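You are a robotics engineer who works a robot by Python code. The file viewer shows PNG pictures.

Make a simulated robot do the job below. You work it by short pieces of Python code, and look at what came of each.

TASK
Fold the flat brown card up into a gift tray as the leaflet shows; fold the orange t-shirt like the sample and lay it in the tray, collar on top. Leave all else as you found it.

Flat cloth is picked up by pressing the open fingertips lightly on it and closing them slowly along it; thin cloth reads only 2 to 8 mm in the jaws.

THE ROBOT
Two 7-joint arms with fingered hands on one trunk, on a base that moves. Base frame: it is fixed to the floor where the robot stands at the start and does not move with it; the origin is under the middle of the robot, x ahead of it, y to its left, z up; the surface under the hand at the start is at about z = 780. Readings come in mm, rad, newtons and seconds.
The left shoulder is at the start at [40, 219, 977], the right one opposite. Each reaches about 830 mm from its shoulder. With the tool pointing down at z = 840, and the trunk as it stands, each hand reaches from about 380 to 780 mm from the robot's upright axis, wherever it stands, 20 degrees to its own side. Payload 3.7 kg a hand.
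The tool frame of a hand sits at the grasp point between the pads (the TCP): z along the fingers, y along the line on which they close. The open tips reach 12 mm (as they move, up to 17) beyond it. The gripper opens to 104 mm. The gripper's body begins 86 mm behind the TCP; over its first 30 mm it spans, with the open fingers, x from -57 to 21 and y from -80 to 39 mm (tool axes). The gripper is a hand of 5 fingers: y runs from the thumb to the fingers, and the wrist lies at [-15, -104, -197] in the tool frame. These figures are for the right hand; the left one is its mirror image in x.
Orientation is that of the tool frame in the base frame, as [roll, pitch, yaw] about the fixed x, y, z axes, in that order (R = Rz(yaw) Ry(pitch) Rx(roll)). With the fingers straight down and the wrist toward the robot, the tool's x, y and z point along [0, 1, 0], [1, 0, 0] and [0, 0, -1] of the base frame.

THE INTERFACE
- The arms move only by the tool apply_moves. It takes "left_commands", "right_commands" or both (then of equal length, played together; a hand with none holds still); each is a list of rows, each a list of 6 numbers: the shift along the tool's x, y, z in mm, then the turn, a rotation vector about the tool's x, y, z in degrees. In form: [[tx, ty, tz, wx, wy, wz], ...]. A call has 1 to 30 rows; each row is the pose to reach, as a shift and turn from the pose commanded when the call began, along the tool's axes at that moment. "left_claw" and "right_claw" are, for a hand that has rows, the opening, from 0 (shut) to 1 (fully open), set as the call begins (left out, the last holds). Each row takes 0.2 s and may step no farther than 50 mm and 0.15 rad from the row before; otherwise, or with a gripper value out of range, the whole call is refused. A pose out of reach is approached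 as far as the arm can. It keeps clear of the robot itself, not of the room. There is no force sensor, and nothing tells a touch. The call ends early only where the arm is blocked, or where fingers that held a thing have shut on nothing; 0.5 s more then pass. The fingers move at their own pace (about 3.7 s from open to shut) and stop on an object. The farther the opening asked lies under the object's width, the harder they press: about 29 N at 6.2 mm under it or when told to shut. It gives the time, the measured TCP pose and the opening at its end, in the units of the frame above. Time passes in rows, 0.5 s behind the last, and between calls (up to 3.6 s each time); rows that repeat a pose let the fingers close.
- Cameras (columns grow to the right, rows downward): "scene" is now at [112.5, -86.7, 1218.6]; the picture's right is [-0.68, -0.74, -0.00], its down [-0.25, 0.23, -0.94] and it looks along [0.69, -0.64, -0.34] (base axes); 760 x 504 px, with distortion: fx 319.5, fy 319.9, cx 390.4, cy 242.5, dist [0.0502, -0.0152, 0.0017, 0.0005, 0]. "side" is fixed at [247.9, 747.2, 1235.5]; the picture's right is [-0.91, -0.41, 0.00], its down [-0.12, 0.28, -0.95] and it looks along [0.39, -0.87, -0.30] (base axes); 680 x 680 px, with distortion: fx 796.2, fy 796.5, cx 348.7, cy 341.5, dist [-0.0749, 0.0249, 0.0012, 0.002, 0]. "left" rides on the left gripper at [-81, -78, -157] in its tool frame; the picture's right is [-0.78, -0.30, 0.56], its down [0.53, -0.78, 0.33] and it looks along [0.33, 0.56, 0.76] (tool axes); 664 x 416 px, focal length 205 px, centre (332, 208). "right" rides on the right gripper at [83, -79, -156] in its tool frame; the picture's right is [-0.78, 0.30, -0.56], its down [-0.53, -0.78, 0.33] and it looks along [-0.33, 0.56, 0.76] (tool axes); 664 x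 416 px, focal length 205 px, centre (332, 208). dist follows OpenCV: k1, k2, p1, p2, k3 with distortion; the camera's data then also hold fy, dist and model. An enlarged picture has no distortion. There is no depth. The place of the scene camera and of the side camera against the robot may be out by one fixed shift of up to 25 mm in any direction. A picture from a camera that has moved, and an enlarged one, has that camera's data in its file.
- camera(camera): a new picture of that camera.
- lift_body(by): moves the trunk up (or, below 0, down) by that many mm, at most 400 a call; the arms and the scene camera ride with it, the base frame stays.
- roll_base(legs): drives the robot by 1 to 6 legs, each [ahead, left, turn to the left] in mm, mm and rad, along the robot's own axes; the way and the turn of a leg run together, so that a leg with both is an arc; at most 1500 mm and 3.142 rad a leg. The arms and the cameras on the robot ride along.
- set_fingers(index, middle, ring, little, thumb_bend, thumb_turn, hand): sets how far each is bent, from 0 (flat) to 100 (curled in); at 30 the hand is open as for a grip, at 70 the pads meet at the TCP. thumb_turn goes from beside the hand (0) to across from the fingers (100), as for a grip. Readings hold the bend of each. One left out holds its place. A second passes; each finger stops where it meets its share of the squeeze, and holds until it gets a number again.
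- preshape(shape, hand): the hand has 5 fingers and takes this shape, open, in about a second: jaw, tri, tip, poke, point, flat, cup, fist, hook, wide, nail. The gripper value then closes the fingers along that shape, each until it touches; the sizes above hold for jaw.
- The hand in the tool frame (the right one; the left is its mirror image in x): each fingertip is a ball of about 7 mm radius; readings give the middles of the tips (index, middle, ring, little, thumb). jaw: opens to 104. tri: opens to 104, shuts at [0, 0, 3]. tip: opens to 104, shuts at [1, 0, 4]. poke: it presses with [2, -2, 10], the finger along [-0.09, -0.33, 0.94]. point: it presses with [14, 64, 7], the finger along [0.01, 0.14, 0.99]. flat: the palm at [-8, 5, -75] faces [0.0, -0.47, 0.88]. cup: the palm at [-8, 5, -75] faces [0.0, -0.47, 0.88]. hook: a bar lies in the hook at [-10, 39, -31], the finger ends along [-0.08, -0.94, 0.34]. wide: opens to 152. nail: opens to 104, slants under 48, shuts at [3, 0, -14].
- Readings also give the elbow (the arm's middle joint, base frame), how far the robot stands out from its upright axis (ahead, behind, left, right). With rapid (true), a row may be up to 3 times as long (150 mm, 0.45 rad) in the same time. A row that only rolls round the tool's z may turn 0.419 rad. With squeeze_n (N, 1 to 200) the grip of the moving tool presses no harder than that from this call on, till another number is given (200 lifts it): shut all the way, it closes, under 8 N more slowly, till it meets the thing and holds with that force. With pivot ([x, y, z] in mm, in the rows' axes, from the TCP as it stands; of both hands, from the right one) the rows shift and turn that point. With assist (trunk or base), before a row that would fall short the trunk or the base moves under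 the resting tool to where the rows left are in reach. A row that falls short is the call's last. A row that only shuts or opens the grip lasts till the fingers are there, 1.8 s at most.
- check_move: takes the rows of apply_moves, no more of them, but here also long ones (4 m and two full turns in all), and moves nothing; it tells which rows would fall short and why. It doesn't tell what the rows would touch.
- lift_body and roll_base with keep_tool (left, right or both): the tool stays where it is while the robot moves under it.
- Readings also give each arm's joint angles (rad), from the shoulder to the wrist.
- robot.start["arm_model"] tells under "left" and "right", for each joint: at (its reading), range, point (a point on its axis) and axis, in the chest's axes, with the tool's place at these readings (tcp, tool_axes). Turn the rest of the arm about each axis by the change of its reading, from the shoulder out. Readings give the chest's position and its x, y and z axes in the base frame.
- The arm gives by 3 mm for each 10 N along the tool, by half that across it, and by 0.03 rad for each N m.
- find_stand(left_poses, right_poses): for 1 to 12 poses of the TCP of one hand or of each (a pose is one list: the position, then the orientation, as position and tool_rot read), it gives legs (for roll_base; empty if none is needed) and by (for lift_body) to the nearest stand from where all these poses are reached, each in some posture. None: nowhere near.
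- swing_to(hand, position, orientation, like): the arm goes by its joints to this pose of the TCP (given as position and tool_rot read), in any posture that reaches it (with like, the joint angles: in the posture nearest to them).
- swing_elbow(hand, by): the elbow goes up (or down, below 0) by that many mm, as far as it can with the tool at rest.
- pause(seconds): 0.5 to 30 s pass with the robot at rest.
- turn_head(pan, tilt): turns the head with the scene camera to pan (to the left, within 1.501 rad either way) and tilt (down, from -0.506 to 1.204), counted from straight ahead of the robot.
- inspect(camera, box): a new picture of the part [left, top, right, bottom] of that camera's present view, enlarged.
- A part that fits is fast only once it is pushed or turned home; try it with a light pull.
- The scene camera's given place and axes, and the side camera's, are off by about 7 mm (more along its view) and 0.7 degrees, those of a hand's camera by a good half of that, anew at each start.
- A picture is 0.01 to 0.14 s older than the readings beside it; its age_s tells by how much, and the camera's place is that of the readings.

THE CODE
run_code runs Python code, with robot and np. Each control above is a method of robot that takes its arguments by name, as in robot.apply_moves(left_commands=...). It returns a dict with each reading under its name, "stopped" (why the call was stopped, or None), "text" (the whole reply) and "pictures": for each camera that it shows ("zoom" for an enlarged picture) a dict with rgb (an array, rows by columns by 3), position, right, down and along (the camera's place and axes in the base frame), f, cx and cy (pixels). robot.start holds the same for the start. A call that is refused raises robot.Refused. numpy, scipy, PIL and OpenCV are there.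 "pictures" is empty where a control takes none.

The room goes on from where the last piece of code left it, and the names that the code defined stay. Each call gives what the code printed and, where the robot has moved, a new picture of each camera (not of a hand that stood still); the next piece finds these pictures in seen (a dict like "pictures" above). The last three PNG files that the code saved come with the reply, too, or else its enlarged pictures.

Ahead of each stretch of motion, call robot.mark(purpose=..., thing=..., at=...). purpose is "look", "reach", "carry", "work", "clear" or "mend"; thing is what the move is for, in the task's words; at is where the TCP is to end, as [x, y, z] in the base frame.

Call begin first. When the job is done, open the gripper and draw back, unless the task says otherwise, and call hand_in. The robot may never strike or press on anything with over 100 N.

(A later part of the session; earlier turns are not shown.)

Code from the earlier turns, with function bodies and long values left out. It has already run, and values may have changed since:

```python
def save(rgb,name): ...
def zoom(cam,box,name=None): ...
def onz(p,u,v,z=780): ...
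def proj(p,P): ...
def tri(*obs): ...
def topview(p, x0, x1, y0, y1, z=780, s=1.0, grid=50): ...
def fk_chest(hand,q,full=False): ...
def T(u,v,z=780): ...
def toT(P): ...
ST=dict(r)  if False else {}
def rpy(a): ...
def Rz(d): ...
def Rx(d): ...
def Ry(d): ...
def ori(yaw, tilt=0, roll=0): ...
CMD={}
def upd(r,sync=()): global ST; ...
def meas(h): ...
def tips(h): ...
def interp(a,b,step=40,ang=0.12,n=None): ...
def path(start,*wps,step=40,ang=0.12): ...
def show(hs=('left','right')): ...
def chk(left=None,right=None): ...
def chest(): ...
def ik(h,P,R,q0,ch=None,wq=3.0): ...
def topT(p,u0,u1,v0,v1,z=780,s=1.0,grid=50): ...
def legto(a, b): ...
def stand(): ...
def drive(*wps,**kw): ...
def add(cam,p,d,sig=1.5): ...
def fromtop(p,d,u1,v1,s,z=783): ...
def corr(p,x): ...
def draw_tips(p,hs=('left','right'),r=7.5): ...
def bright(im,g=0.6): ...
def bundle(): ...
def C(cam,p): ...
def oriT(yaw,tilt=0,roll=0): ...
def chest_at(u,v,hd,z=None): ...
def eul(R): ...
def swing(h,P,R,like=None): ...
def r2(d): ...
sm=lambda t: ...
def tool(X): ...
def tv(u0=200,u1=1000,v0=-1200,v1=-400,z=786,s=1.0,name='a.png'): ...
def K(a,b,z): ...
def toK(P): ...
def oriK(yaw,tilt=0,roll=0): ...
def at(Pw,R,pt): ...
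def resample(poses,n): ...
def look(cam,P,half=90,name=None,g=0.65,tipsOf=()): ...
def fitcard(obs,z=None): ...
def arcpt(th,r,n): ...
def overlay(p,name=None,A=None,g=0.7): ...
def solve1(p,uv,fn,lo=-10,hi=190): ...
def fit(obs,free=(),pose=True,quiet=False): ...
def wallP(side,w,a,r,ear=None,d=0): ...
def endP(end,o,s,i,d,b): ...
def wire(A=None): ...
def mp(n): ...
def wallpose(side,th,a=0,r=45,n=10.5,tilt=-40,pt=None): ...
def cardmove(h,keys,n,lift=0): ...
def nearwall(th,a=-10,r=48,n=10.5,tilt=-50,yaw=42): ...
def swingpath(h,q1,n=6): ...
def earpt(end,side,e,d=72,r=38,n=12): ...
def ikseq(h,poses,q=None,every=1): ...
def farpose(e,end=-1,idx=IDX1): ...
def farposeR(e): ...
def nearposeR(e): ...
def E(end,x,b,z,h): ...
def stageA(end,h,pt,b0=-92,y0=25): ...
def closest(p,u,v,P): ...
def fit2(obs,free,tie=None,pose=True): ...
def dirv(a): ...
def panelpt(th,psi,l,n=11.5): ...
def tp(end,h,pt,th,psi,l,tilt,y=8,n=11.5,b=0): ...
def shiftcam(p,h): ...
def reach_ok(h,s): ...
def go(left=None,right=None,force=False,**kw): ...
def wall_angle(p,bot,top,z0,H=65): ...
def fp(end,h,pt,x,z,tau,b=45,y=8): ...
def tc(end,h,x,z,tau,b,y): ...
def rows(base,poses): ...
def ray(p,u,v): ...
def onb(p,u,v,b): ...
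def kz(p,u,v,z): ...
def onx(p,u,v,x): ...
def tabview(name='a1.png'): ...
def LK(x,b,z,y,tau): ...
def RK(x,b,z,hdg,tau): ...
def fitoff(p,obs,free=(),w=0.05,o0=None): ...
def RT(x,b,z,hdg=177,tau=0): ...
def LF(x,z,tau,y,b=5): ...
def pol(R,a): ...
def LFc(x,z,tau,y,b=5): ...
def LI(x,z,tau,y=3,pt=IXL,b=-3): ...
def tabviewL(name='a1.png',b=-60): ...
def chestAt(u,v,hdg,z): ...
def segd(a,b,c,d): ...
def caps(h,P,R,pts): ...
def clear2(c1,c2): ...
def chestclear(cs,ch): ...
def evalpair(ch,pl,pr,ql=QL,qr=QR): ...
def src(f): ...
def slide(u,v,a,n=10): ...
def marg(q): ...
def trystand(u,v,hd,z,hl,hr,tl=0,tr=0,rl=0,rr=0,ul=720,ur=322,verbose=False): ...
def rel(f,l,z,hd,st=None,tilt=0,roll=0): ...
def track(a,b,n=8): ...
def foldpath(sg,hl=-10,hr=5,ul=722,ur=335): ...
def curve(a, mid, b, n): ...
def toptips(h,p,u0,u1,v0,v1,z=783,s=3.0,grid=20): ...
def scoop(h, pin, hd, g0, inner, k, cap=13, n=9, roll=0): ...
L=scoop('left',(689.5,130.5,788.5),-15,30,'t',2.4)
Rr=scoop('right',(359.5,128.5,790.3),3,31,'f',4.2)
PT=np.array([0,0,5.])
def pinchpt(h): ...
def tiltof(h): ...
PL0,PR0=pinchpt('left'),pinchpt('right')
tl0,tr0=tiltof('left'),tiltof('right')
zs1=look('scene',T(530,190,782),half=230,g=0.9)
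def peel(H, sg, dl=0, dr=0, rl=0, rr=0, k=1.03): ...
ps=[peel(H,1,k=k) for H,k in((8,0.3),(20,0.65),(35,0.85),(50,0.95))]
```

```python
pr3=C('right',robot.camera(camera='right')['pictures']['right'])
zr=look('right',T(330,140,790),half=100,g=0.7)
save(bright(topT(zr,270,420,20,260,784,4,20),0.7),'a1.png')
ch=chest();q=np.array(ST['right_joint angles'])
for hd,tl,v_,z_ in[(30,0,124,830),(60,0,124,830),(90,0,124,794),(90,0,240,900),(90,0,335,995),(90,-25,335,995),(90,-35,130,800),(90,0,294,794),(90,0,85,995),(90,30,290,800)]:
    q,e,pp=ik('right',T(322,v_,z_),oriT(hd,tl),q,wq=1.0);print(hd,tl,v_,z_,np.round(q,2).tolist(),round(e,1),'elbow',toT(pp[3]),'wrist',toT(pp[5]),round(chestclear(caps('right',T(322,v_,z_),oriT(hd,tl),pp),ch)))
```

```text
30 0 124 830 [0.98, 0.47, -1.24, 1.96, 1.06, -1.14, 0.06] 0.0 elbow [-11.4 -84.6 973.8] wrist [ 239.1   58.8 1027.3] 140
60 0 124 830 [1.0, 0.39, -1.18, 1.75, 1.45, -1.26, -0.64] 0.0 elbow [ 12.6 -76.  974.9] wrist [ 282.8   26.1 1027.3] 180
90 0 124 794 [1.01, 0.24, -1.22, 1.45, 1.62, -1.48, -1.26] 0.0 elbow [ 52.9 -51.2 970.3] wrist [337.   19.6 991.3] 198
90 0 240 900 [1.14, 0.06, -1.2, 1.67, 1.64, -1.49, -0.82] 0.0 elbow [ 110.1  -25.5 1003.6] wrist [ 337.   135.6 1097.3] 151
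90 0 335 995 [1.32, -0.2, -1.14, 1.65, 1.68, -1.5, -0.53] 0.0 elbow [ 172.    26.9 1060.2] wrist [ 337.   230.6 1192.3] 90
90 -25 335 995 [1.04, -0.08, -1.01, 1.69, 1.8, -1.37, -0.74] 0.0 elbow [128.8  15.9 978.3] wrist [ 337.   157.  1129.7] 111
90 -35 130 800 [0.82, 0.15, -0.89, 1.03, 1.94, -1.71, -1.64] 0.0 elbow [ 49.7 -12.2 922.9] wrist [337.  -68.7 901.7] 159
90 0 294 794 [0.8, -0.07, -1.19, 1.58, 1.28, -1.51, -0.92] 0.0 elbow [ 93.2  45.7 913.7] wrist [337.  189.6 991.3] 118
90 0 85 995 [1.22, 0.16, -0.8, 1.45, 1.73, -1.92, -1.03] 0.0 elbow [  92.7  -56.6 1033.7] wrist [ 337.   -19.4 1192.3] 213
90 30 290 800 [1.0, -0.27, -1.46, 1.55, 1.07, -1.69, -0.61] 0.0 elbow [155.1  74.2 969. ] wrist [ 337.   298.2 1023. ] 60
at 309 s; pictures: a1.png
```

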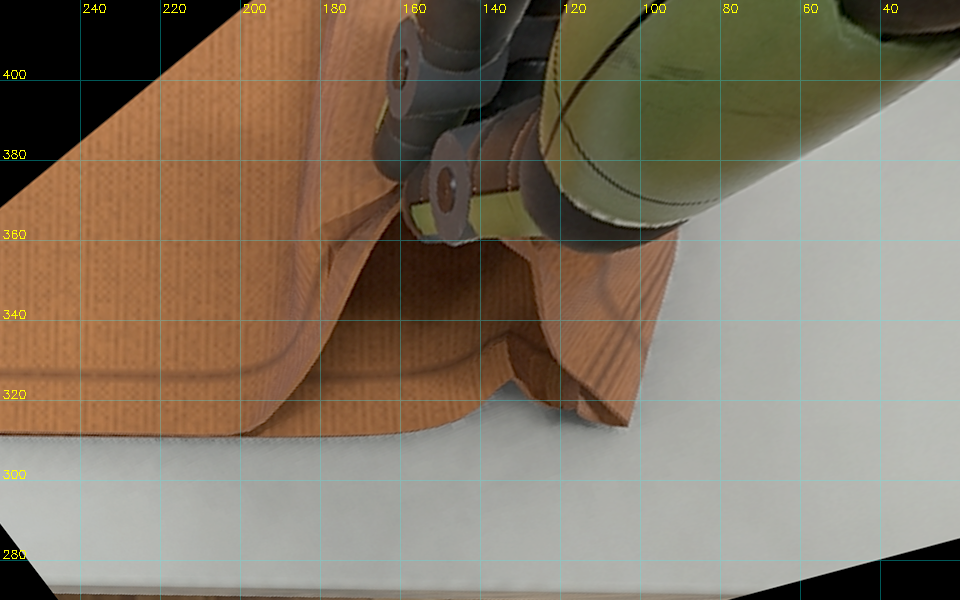

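```python
R1=oriT(3,0)
A=path(CMD['right'],(*at(T(362,165,826),R1,PT),14),(*at(T(372,152,808),R1,PT),14))
robot.mark(purpose='mend',thing='orange t-shirt',at=[float(x) for x in A[-1][0]])
r=go(None,A)
P=CMD['right'][0];RA=oriT(90,0)
B=[(P+T(2,0,1),R1),(P+T(5,0,6),R1),(P+T(7,0,25),R1),(P+T(5,0,50),oriT(8,0))]
B+=curve(B[-1],T(350,148,880),(T(322,146,866),RA),13)
robot.mark(purpose='mend',thing='orange t-shirt',at=[float(x) for x in B[-1][0]])
r=go(None,B,rc=0.55)
zr=look('right',T(330,146,800),half=75,name='a1.png',g=0.7)
zs=look('scene',T(340,146,800),half=90,name='a2.png',g=0.7)
```

```text
right T [372.3 151.3 813. ] err [ 0.3 -0.7  0. ] rot err [-0.  -0.1 -0.1] open 0.0 elbowT [ 41.  -46.3 952.9] q [0.96, 0.25, -1.32, 1.89, 0.62, -1.3, 0.68]
right T [322.4 146.2 865.9] err [ 0.4  0.2 -0.1] rot err [0.  0.1 0.1] open 57.1 elbowT [  66.4  -63.9 1009.1] q [1.16, 0.23, -1.23, 1.56, 1.73, -1.49, -1.09]
at 314 s; pictures: scene, right, side, a1.png, a2.png
```

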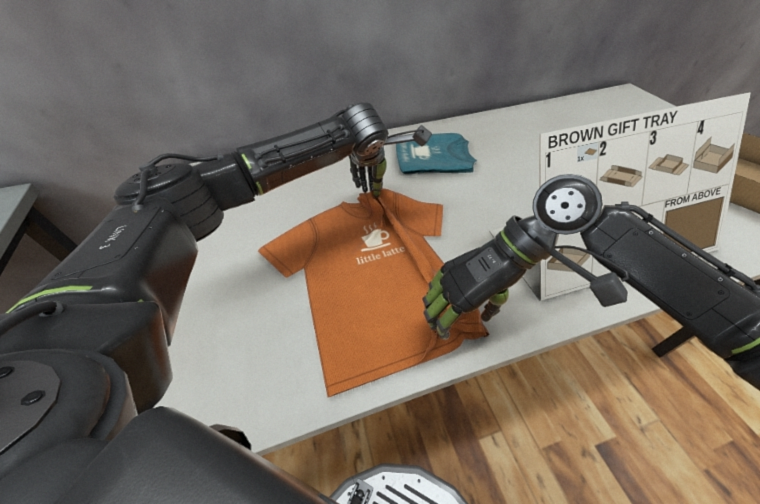

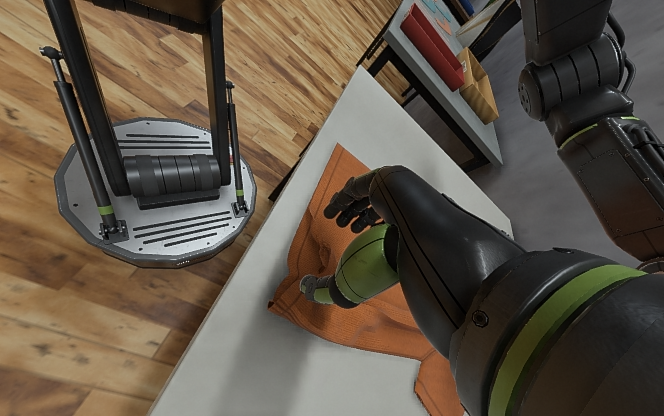

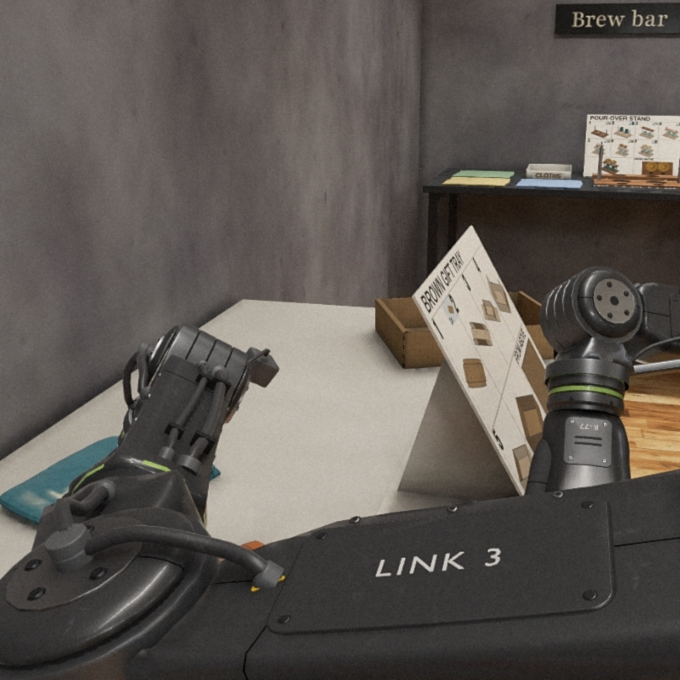

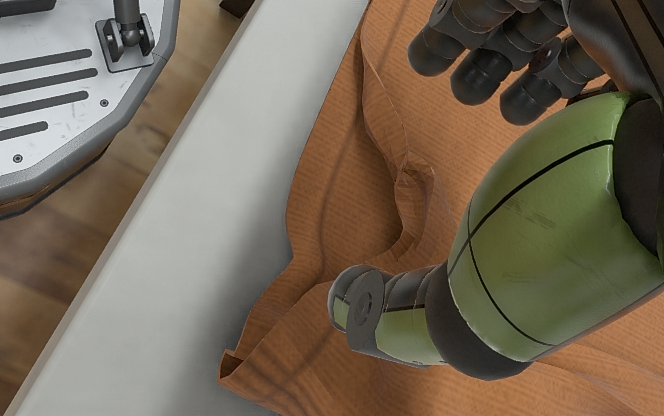

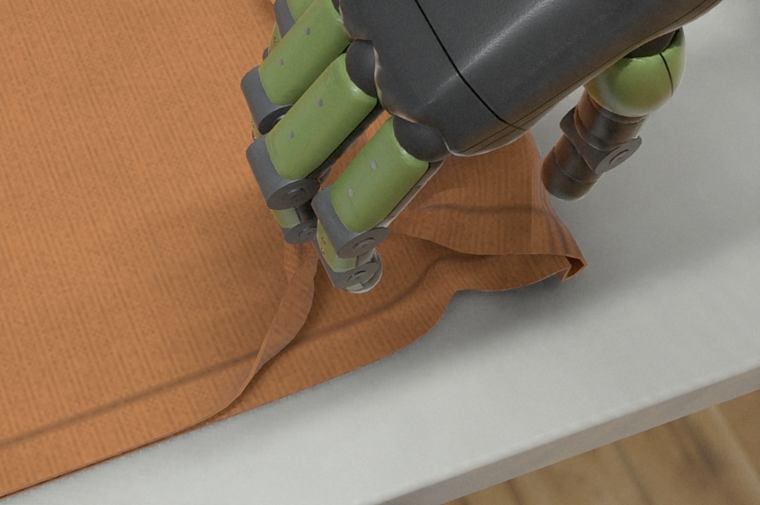

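```python
def shifted(p,d):
    q=dict(p);q['position']=np.array(p['position'])+d;return q
# align the head picture to the right hand's frame on the flat hem
o1=toT(onz(zr,361,27,784));o2=toT(onz(zs,208,421,784));print('layers part',o1,o2)
for d in(T(0,0,0),T(0,6,2)):
    zq=shifted(zs,d)
    for n,a,b in[('kink',(292,262),(455,291)),('corner',(220,381),(586,266)),('back hem near corner',(226,349),(568,256)),('stitch at kink',(325,250),(440,262))]:
        X,e=tri((zr,*a),(zq,*b));print(n,toT(X),e)
save(np.hstack([bright(topT(zr,270,400,40,240,784,3.6,20),0.7),bright(topT(zs,270,400,40,240,784,3.6,20),0.7)]),'a1.png')
```

```text
layers part [315.9 225.5 784. ] [313.5 218.8 784. ]
kink [325.1 126.  792.6] [0.6, 0.6]
corner [315.1  85.  803.6] [0.7, 0.7]
back hem near corner [313.8  92.6 811.5] [2.6, 2.6]
stitch at kink [330.2 131.  805.8] [0.2, 0.2]
kink [328.5 128.1 784. ] [0.2, 0.2]
corner [318.8  85.6 793.8] [0.3, 0.3]
back hem near corner [317.3  93.6 802.3] [3.1, 3.1]
stitch at kink [333.8 133.2 797.6] [0.5, 0.5]
at 314 s; pictures: a1.png
```

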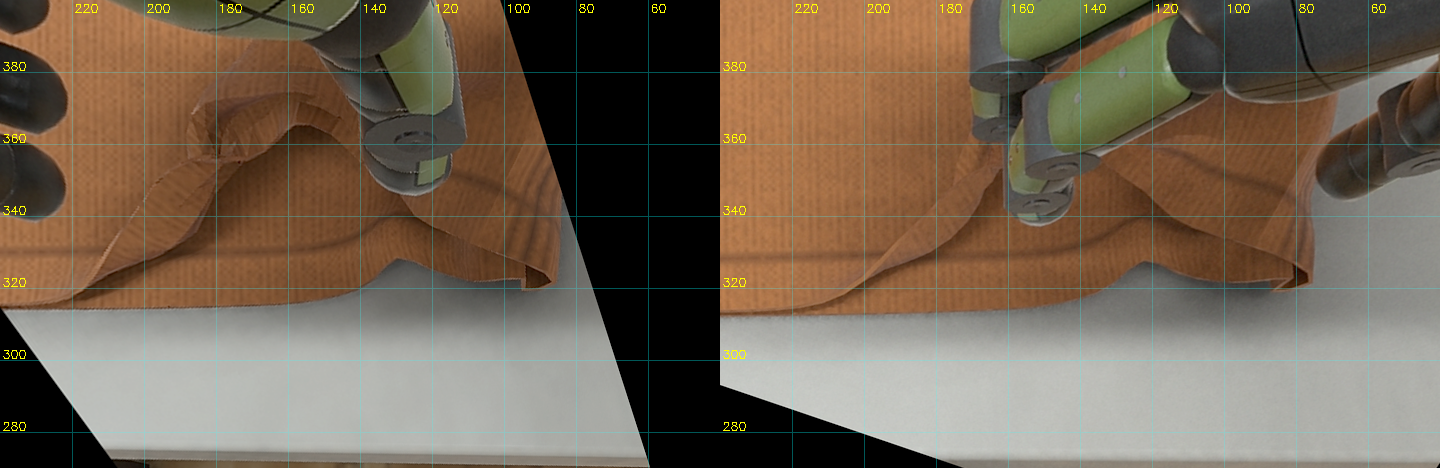

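```python
RA=oriT(83,-1.5)
A=path(CMD['right'],(T(328,136,812),RA,20),(T(328,136,799),None,7),(T(328,136,792.5),None,3.5))
robot.mark(purpose='reach',thing='orange t-shirt',at=[float(x) for x in A[-1][0]])
r=go(None,A,rc=0.37)
print(ST['right_fingertips'],np.round([toT(t) for t in tips('right')],1).tolist())
zr=look('right',T(330,136,790),half=50,name='a1.png',g=0.6)
zs=look('scene',T(335,136,790),half=60,name='a2.png',g=0.7)
```

```text
right T [328.4 136.  793.8] err [ 0.4 -0.   1.3] rot err [ 0.3  0.2 -0.2] open 40.1 elbowT [ 47.9 -58.5 976.2] q [1.04, 0.26, -1.28, 1.49, 1.65, -1.35, -1.14]
[[5.7, 25.2, 4.5], [-11.3, 26.4, 3.8], [-27.3, 26.4, 0.2], [-41.8, 28.9, -13.7], [0.2, -27.1, 1.9]] [[325.7, 161.7, 789.8], [342.8, 160.9, 790.5], [358.7, 159.0, 794.0], [373.4, 159.4, 807.9], [325.0, 109.1, 791.3]]
at 316 s; pictures: scene, right, side, a1.png, a2.png
```

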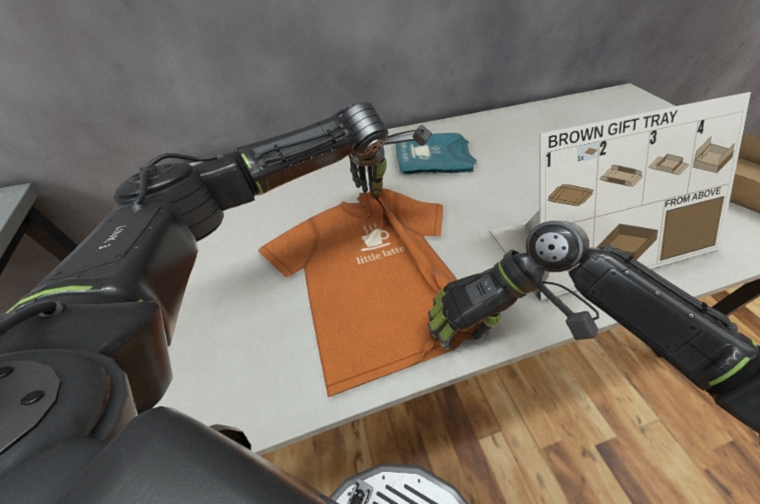

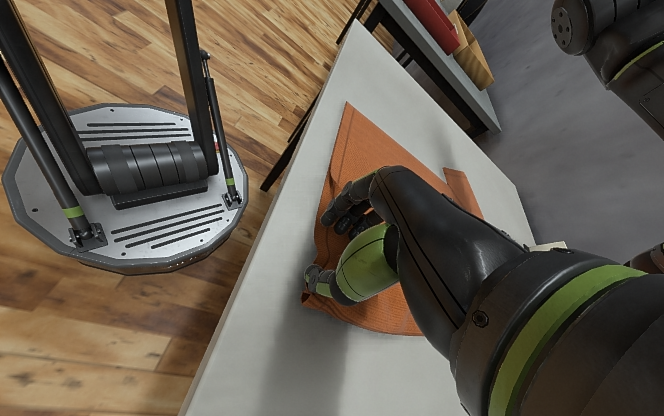

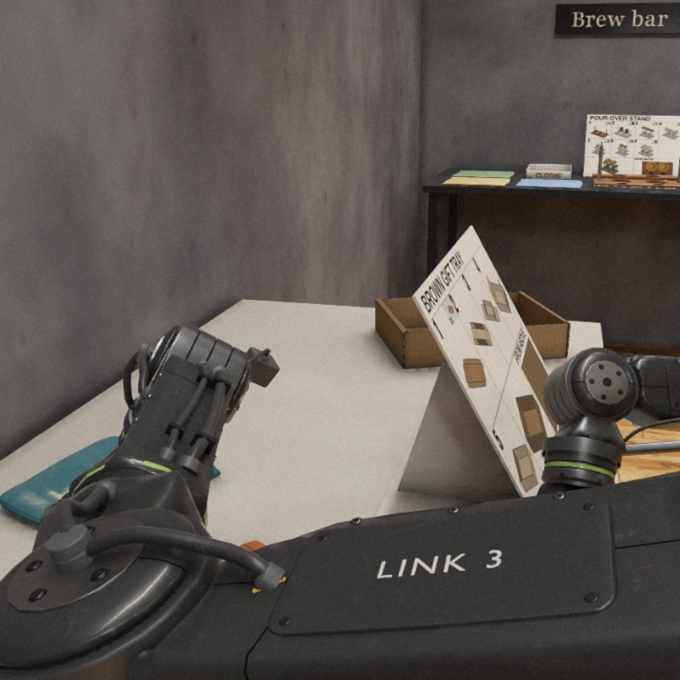

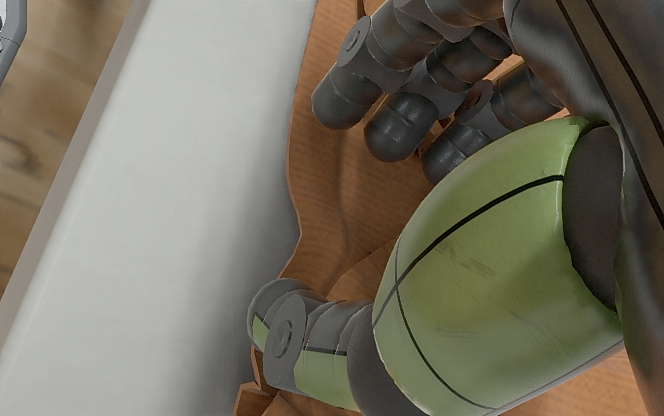

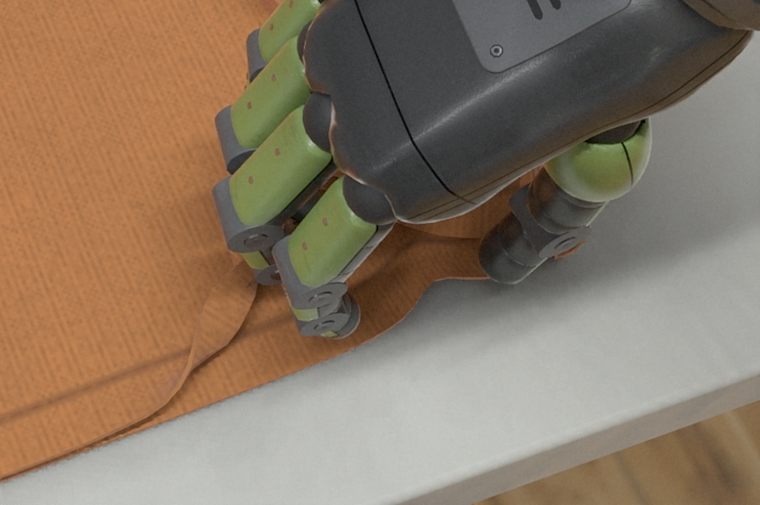

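```python
A=[(T(329,136,798.5),RA),(T(332.5,136,798),RA),(T(332.5,136,791.5),RA)]
robot.mark(purpose='reach',thing='orange t-shirt',at=[float(x) for x in A[-1][0]])
r=go(None,A)
B=[(T(332.5+1.0*i/8,136+7*i/8,791.5),RA) for i in range(1,9)]
r=go(None,B,rc=0.0,squeeze_n=20)
print(ST['right_fingertips'])
zr=look('right',T(332,143,790),half=50,name='a1.png',g=0.6)
zs=look('scene',T(335,140,790),half=60,name='a2.png',g=0.7)
```

```text
right T [333.5 135.4 793.5] err [ 1.  -0.6  2. ] rot err [ 0.4  0.1 -0.2] open 40.5 elbowT [ 52.5 -56.4 977.1] q [1.04, 0.25, -1.27, 1.46, 1.64, -1.36, -1.15]
right T [334.1 142.9 792.8] err [ 0.6 -0.1  1.3] rot err [ 0.2  0.2 -0.1] open 4.6 elbowT [ 54.  -53.6 974.9] q [1.04, 0.24, -1.28, 1.47, 1.64, -1.35, -1.13]
[[7.2, 8.4, 2.9], [-9.9, 3.5, 1.0], [-27.8, 3.7, 1.5], [-42.1, 6.0, -12.3], [0.7, 3.6, -1.6]]
at 320 s; pictures: scene, right, side, a1.png, a2.png
```

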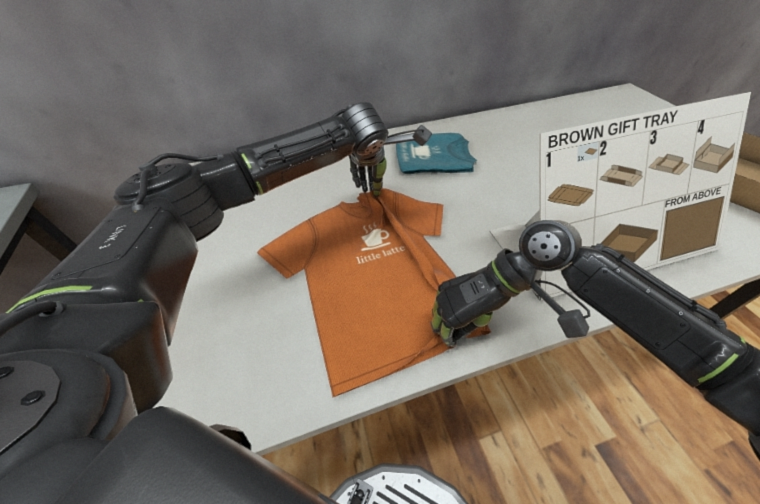

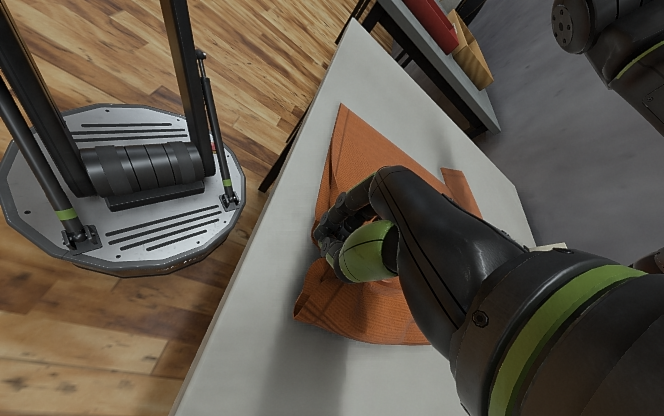

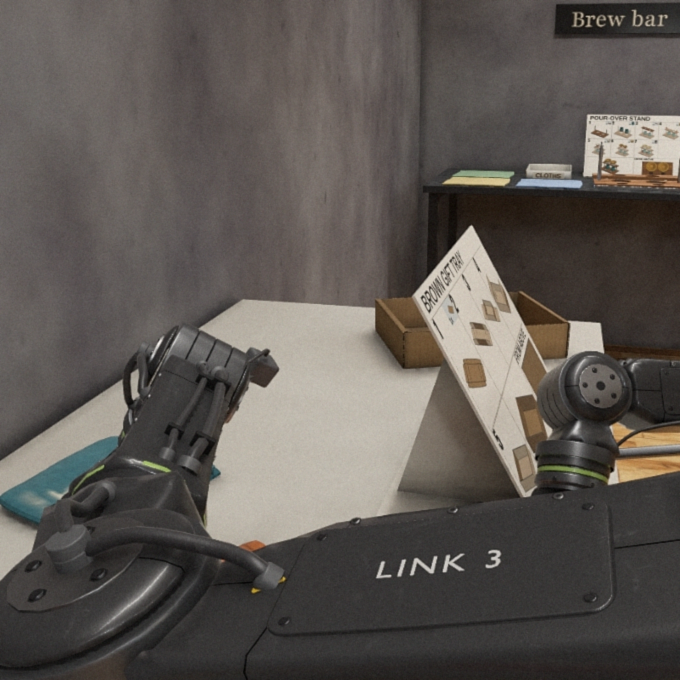

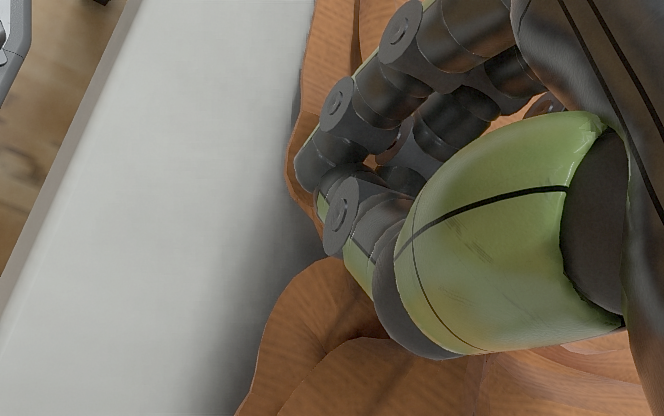

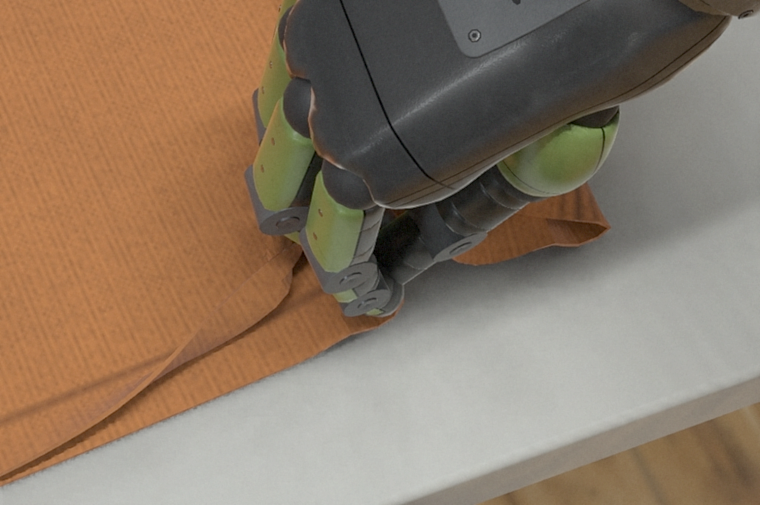

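```python
P=CMD['right'][0]
B=[(P+T(0,1,7),RA),(P+T(0,8,18),RA),(P+T(0,18,30),RA),(P+T(0,27,41),RA)]
robot.mark(purpose='work',thing='orange t-shirt',at=[float(x) for x in B[-1][0]])
r=go(None,B)
print(ST['right_fingertips'])
zr=look('right',T(332,165,815),half=70,name='a1.png',g=0.6)
zs=look('scene',T(335,160,810),half=80,name='a2.png',g=0.7)
```

```text
STOPPED stopped in row 4 (right hand): the held thing left the tool; the commanded pose is now the measured one
clock: 320.9
left_position: [660.3, 289.5, 839.5]
left_tool_rot: [-3.095, 0.005, 1.477]
left_opening: 0.0
left_shape: jaw
left_bend: [70.0, 71.0, 72.0, 72.0, 70.0, 100.0]
left_fingertips: [[-5.6, 1.9, 4.1], [11.0, 1.4, 4.9], [27.5, -0.1, -0.6], [42.4, 0.8, -12.0], [1.3, -10.3, 3.4]]
left_joint angles: [1.168, 0.799, -1.196, 1.375, 0.757, -1.29, 1.103]
left_elbow: [421.1, 570.0, 1043.1]
right_position: [301.6, 222.8, 833.0]
right_tool_rot: [3.12, -0.003, -3.094]
right_opening: 0.0
right_shape: jaw
right_bend: [68.0, 71.0, 71.0, 71.0, 70.0, 100.0]
right_fingertips: [[6.2, 6.6, 4.6], [-10.9, 3.5,
right T [334.2 170.  833. ] err [0. 0. 0.] rot err [0. 0. 0.] open 0.0 elbowT [ 66.1 -52.7 987. ] q [1.09, 0.21, -1.26, 1.56, 1.64, -1.37, -1.0]
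[[6.2, 6.6, 4.6], [-10.9, 3.5, 2.6], [-27.8, 3.7, 1.5], [-42.1, 6.0, -12.3], [0.2, -0.9, 2.0]]
at 321 s; pictures: scene, right, side, a1.png, a2.png
```

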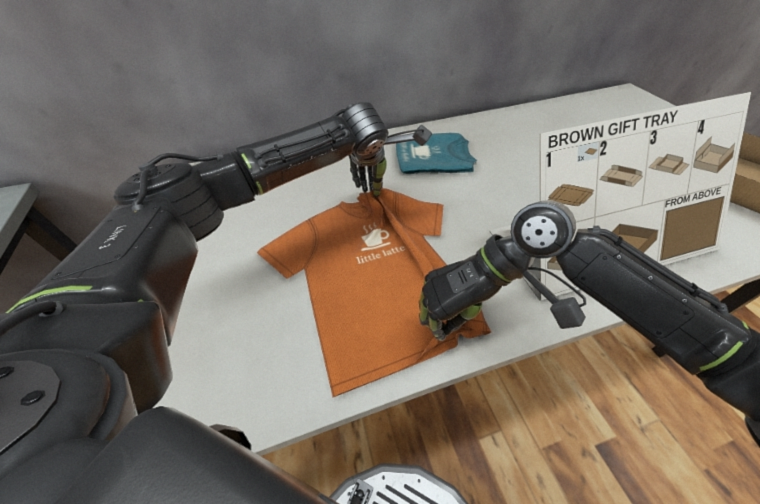

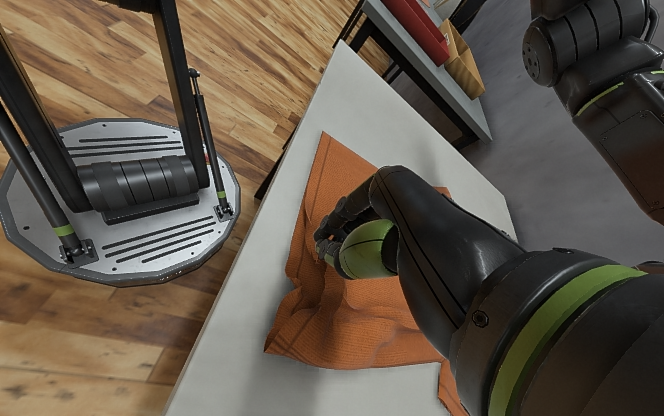

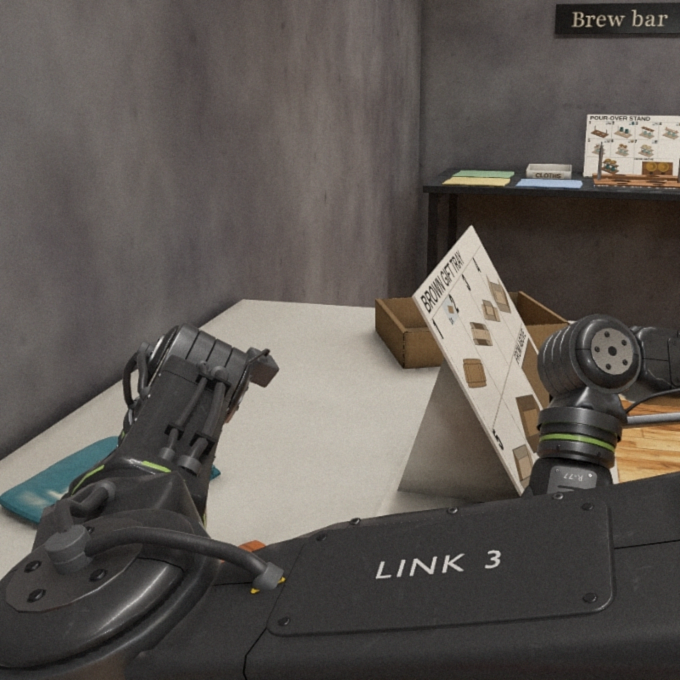

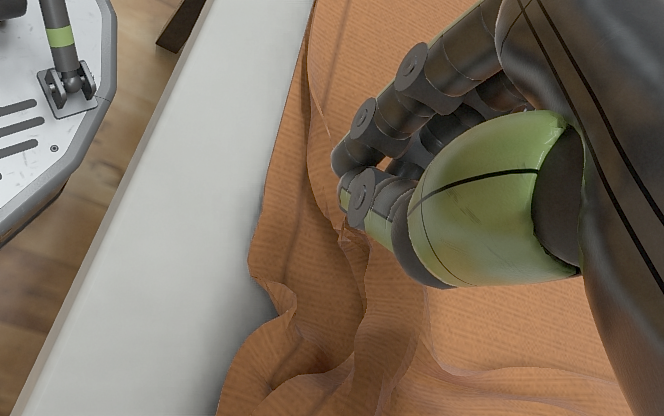

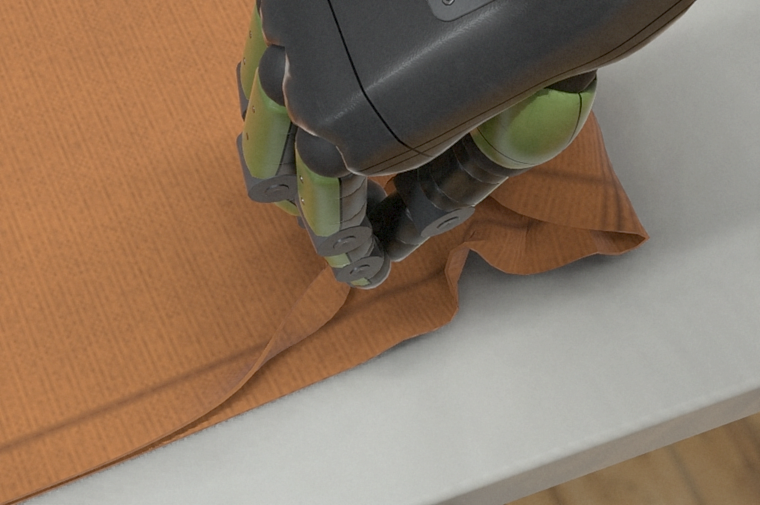

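```python
zr=look('right',T(335,130,795),half=45,name='a1.png',g=0.6)
zs=look('scene',T(335,125,795),half=55,name='a2.png',g=0.6)
save(np.hstack([bright(topT(zr,290,400,50,200,784,4.5,20),0.7),bright(topT(shifted(zs,T(2,6,0)),290,400,50,200,784,4.5,20),0.7)]),'a3.png')
print(toT(zr['position']))
```

```text
[247.3 101.3 989.8]
at 321 s; pictures: a1.png, a2.png, a3.png
```

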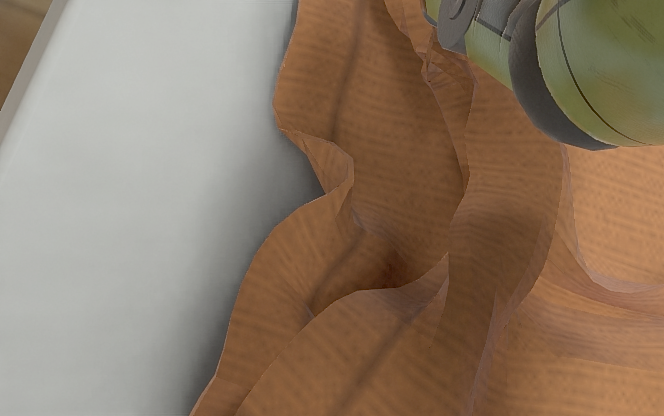

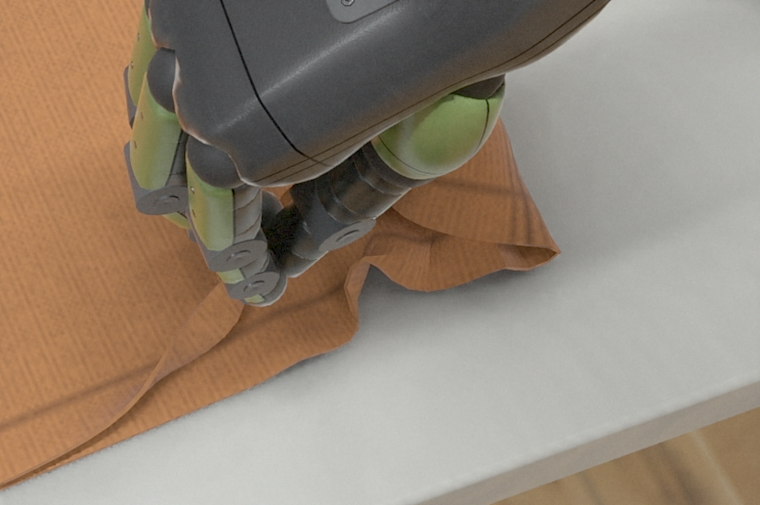

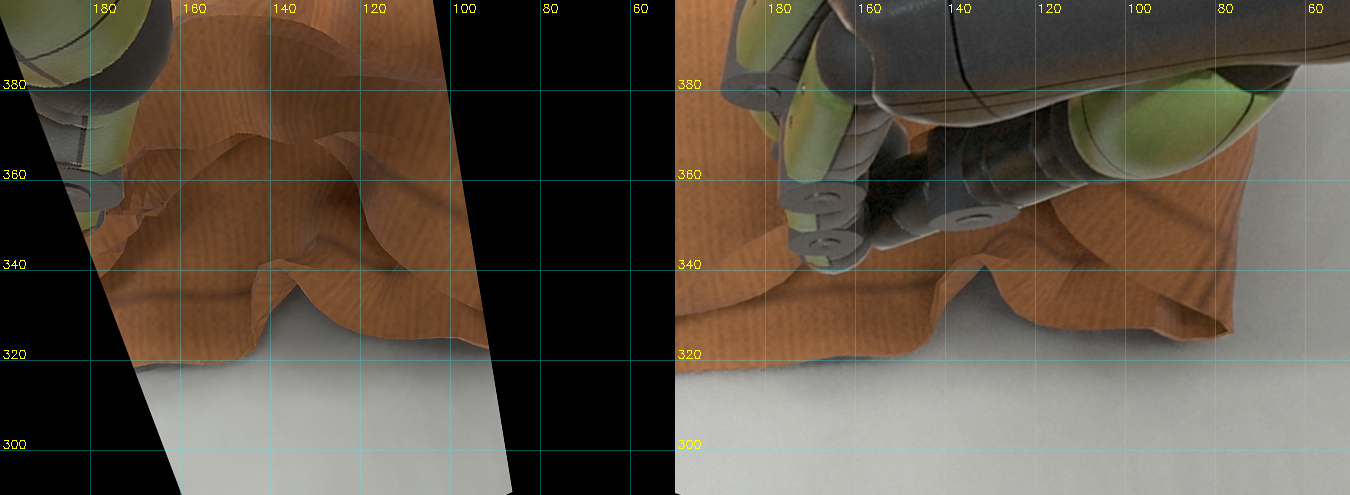

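```python
RA=oriT(65,-1.5)
A=path(CMD['right'],(T(342,141,826),RA,12),(T(342.5,139.5,803),None,12),(T(342.5,139.5,792),None,4),ang=0.1)
robot.mark(purpose='mend',thing='orange t-shirt',at=[float(x) for x in A[-1][0]])
r=go(None,A,rc=0.25)
print(ST['right_fingertips'],np.round([toT(t) for t in tips('right')],1).tolist())
zr=look('right',T(340,136,790),half=45,name='a1.png',g=0.6)
zs=look('scene',T(340,136,790),half=55,name='a2.png',g=0.6)
```

```text
right T [342.8 139.4 794.3] err [ 0.3 -0.1  2.3] rot err [-0.   0.  -0.1] open 24.4 elbowT [ 31.2 -61.1 966. ] q [0.99, 0.31, -1.25, 1.59, 1.49, -1.2, -0.81]
[[6.6, 19.6, 4.3], [-10.8, 20.1, 4.4], [-28.3, 19.6, 0.2], [-41.5, 22.3, -11.5], [-0.3, -21.0, 2.3]] [[345.1, 160.1, 790.5], [361.1, 153.2, 790.4], [376.7, 145.3, 794.6], [389.7, 141.9, 806.4], [334.3, 120.3, 791.4]]
at 323 s; pictures: scene, right, side, a1.png, a2.png
```

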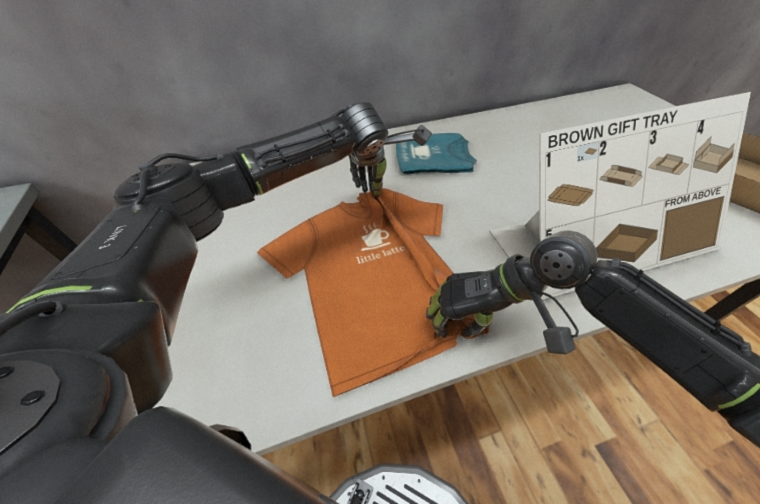

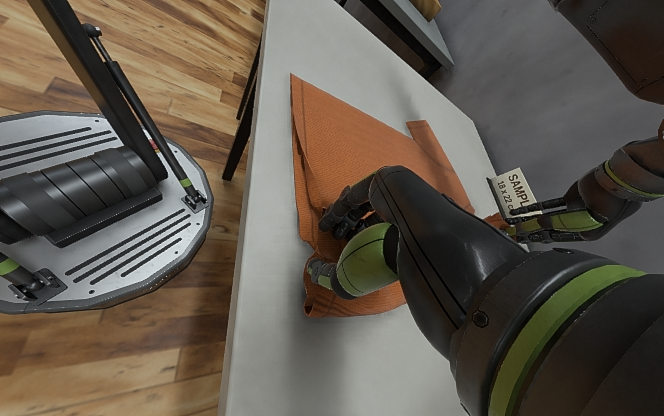

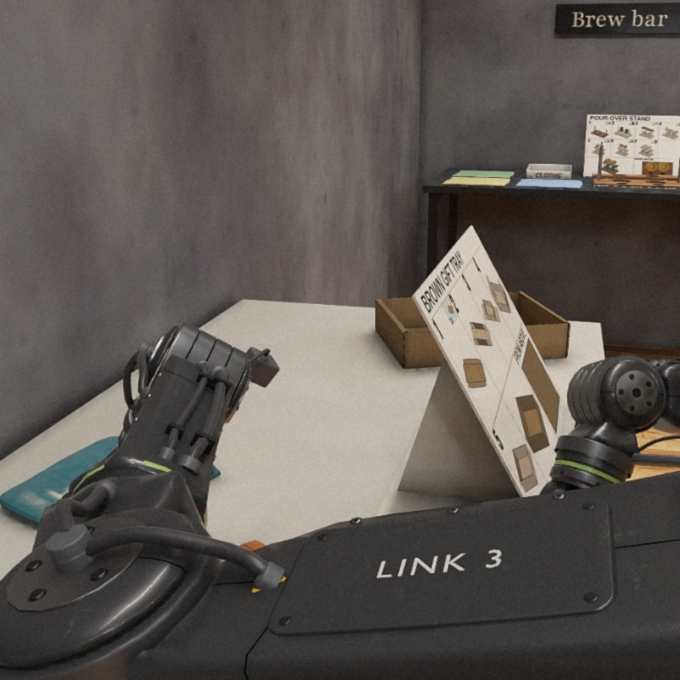

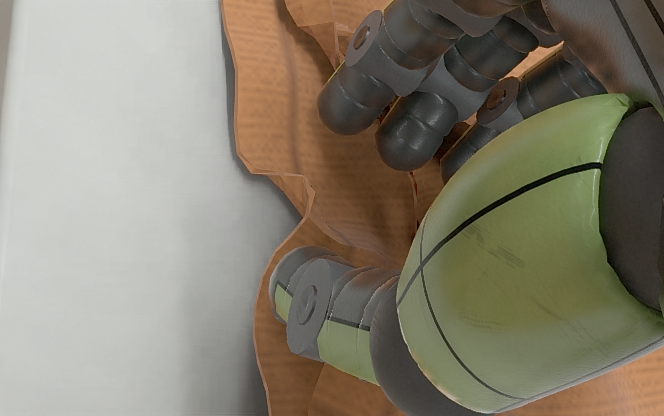

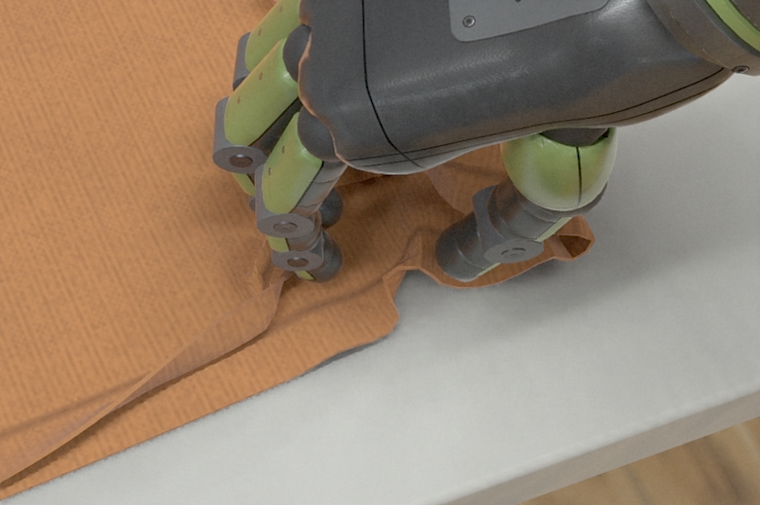

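```python
RA=oriT(65,-0.5);P=T(342.5,139.5,792)
B=[(P+T(7,8,0)*min(1,i/4.5),RA) for i in range(1,7)]
robot.mark(purpose='reach',thing='orange t-shirt',at=[float(x) for x in B[-1][0]])
r=go(None,B,rc=0.0,squeeze_n=20)
print(ST['right_fingertips'])
zr=look('right',T(348,146,790),half=45,name='a1.png',g=0.6)
zs=look('scene',T(345,142,790),half=55,name='a2.png',g=0.6)
```

```text
right T [349.9 147.8 794.5] err [0.4 0.3 2.5] rot err [ 0.  -0.2 -0.1] open 0.0 elbowT [ 41.2 -56.6 967.1] q [1.0, 0.27, -1.26, 1.58, 1.47, -1.2, -0.78]
[[7.2, 4.7, 3.5], [-10.7, 3.0, 4.5], [-26.9, -0.2, 1.8], [-42.9, 1.9, -13.7], [-0.1, -7.2, 4.4]]
at 325 s; pictures: scene, right, side, a1.png, a2.png
```

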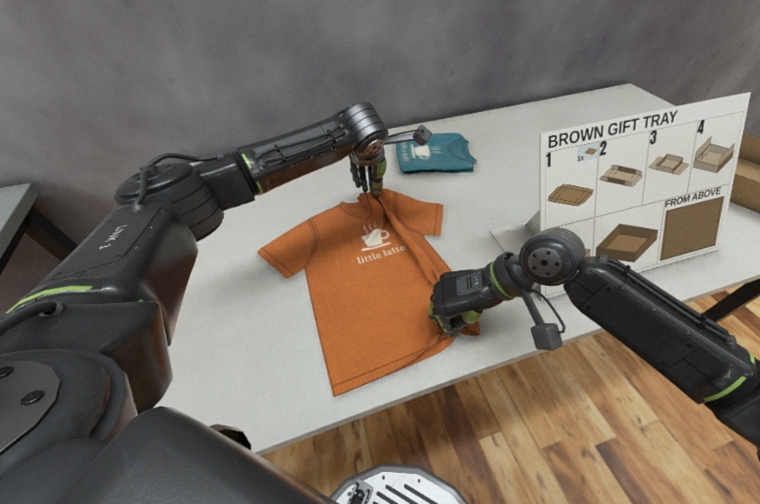

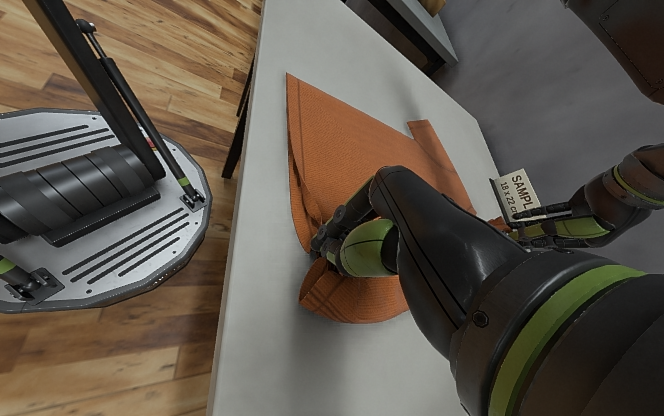

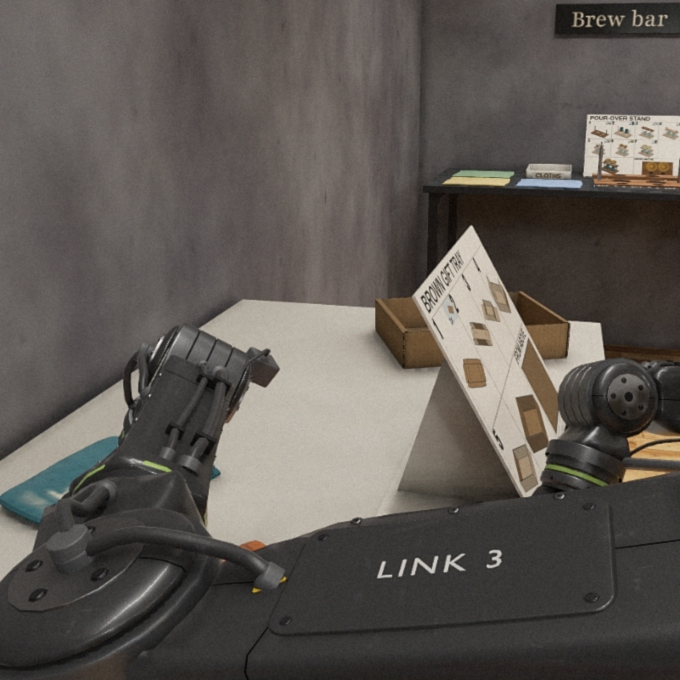

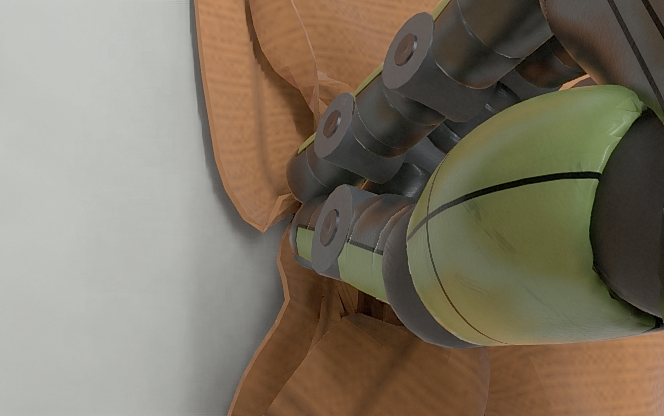

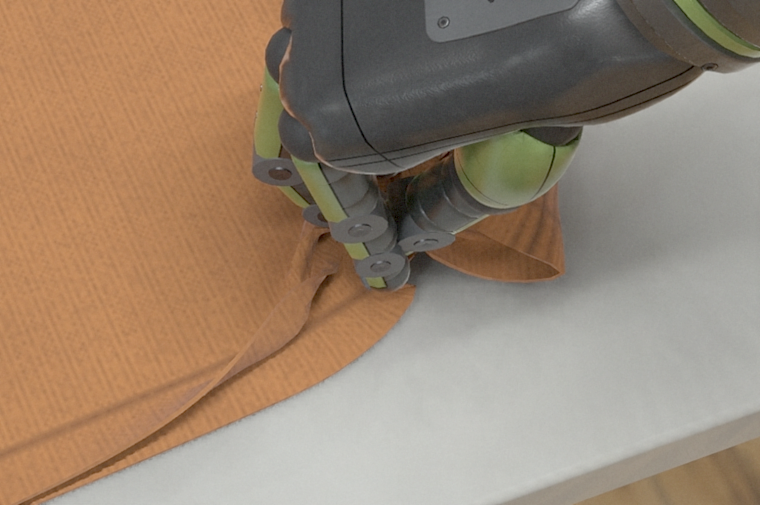

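```python
RA=oriT(68,0)
B=path(CMD['right'],(T(349,149,800),RA,8),(*at(T(332,170,838),RA,PT),14))
L=path(CMD['left'],(CMD['left'][0]+T(14,0,2),None,4))
robot.mark(purpose='work',thing='orange t-shirt',at=[float(x) for x in B[-1][0]])
r=go(L,B)
print(ST['right_fingertips'])
zr=look('right',T(340,168,820),half=80,name='a1.png',g=0.6)
zs=look('scene',T(500,160,810),half=190,name='a2.png',g=0.7)
```

```text
left T [713.1 176.4 841.5] err [ 0.5  0.9 -0.8] rot err [ 0.1 -0.3 -0.1] open 0.0 elbowT [ 509.5  487.8 1045. ] q [1.18, 0.78, -1.19, 1.31, 0.77, -1.27, 1.06]
right T [331.5 170.2 843.5] err [-0.5  0.2  0.5] rot err [-0.1  0.3 -0. ] open 0.0 elbowT [ 48.1 -63.7 984.1] q [1.07, 0.27, -1.24, 1.72, 1.5, -1.28, -0.66]
[[6.3, -0.6, 2.7], [-11.9, 2.8, 3.7], [-27.6, 4.0, 0.0], [-43.2, 5.1, -12.9], [-2.8, -2.3, 1.1]]
at 327 s; pictures: scene, right, left, side, a1.png, a2.png
```

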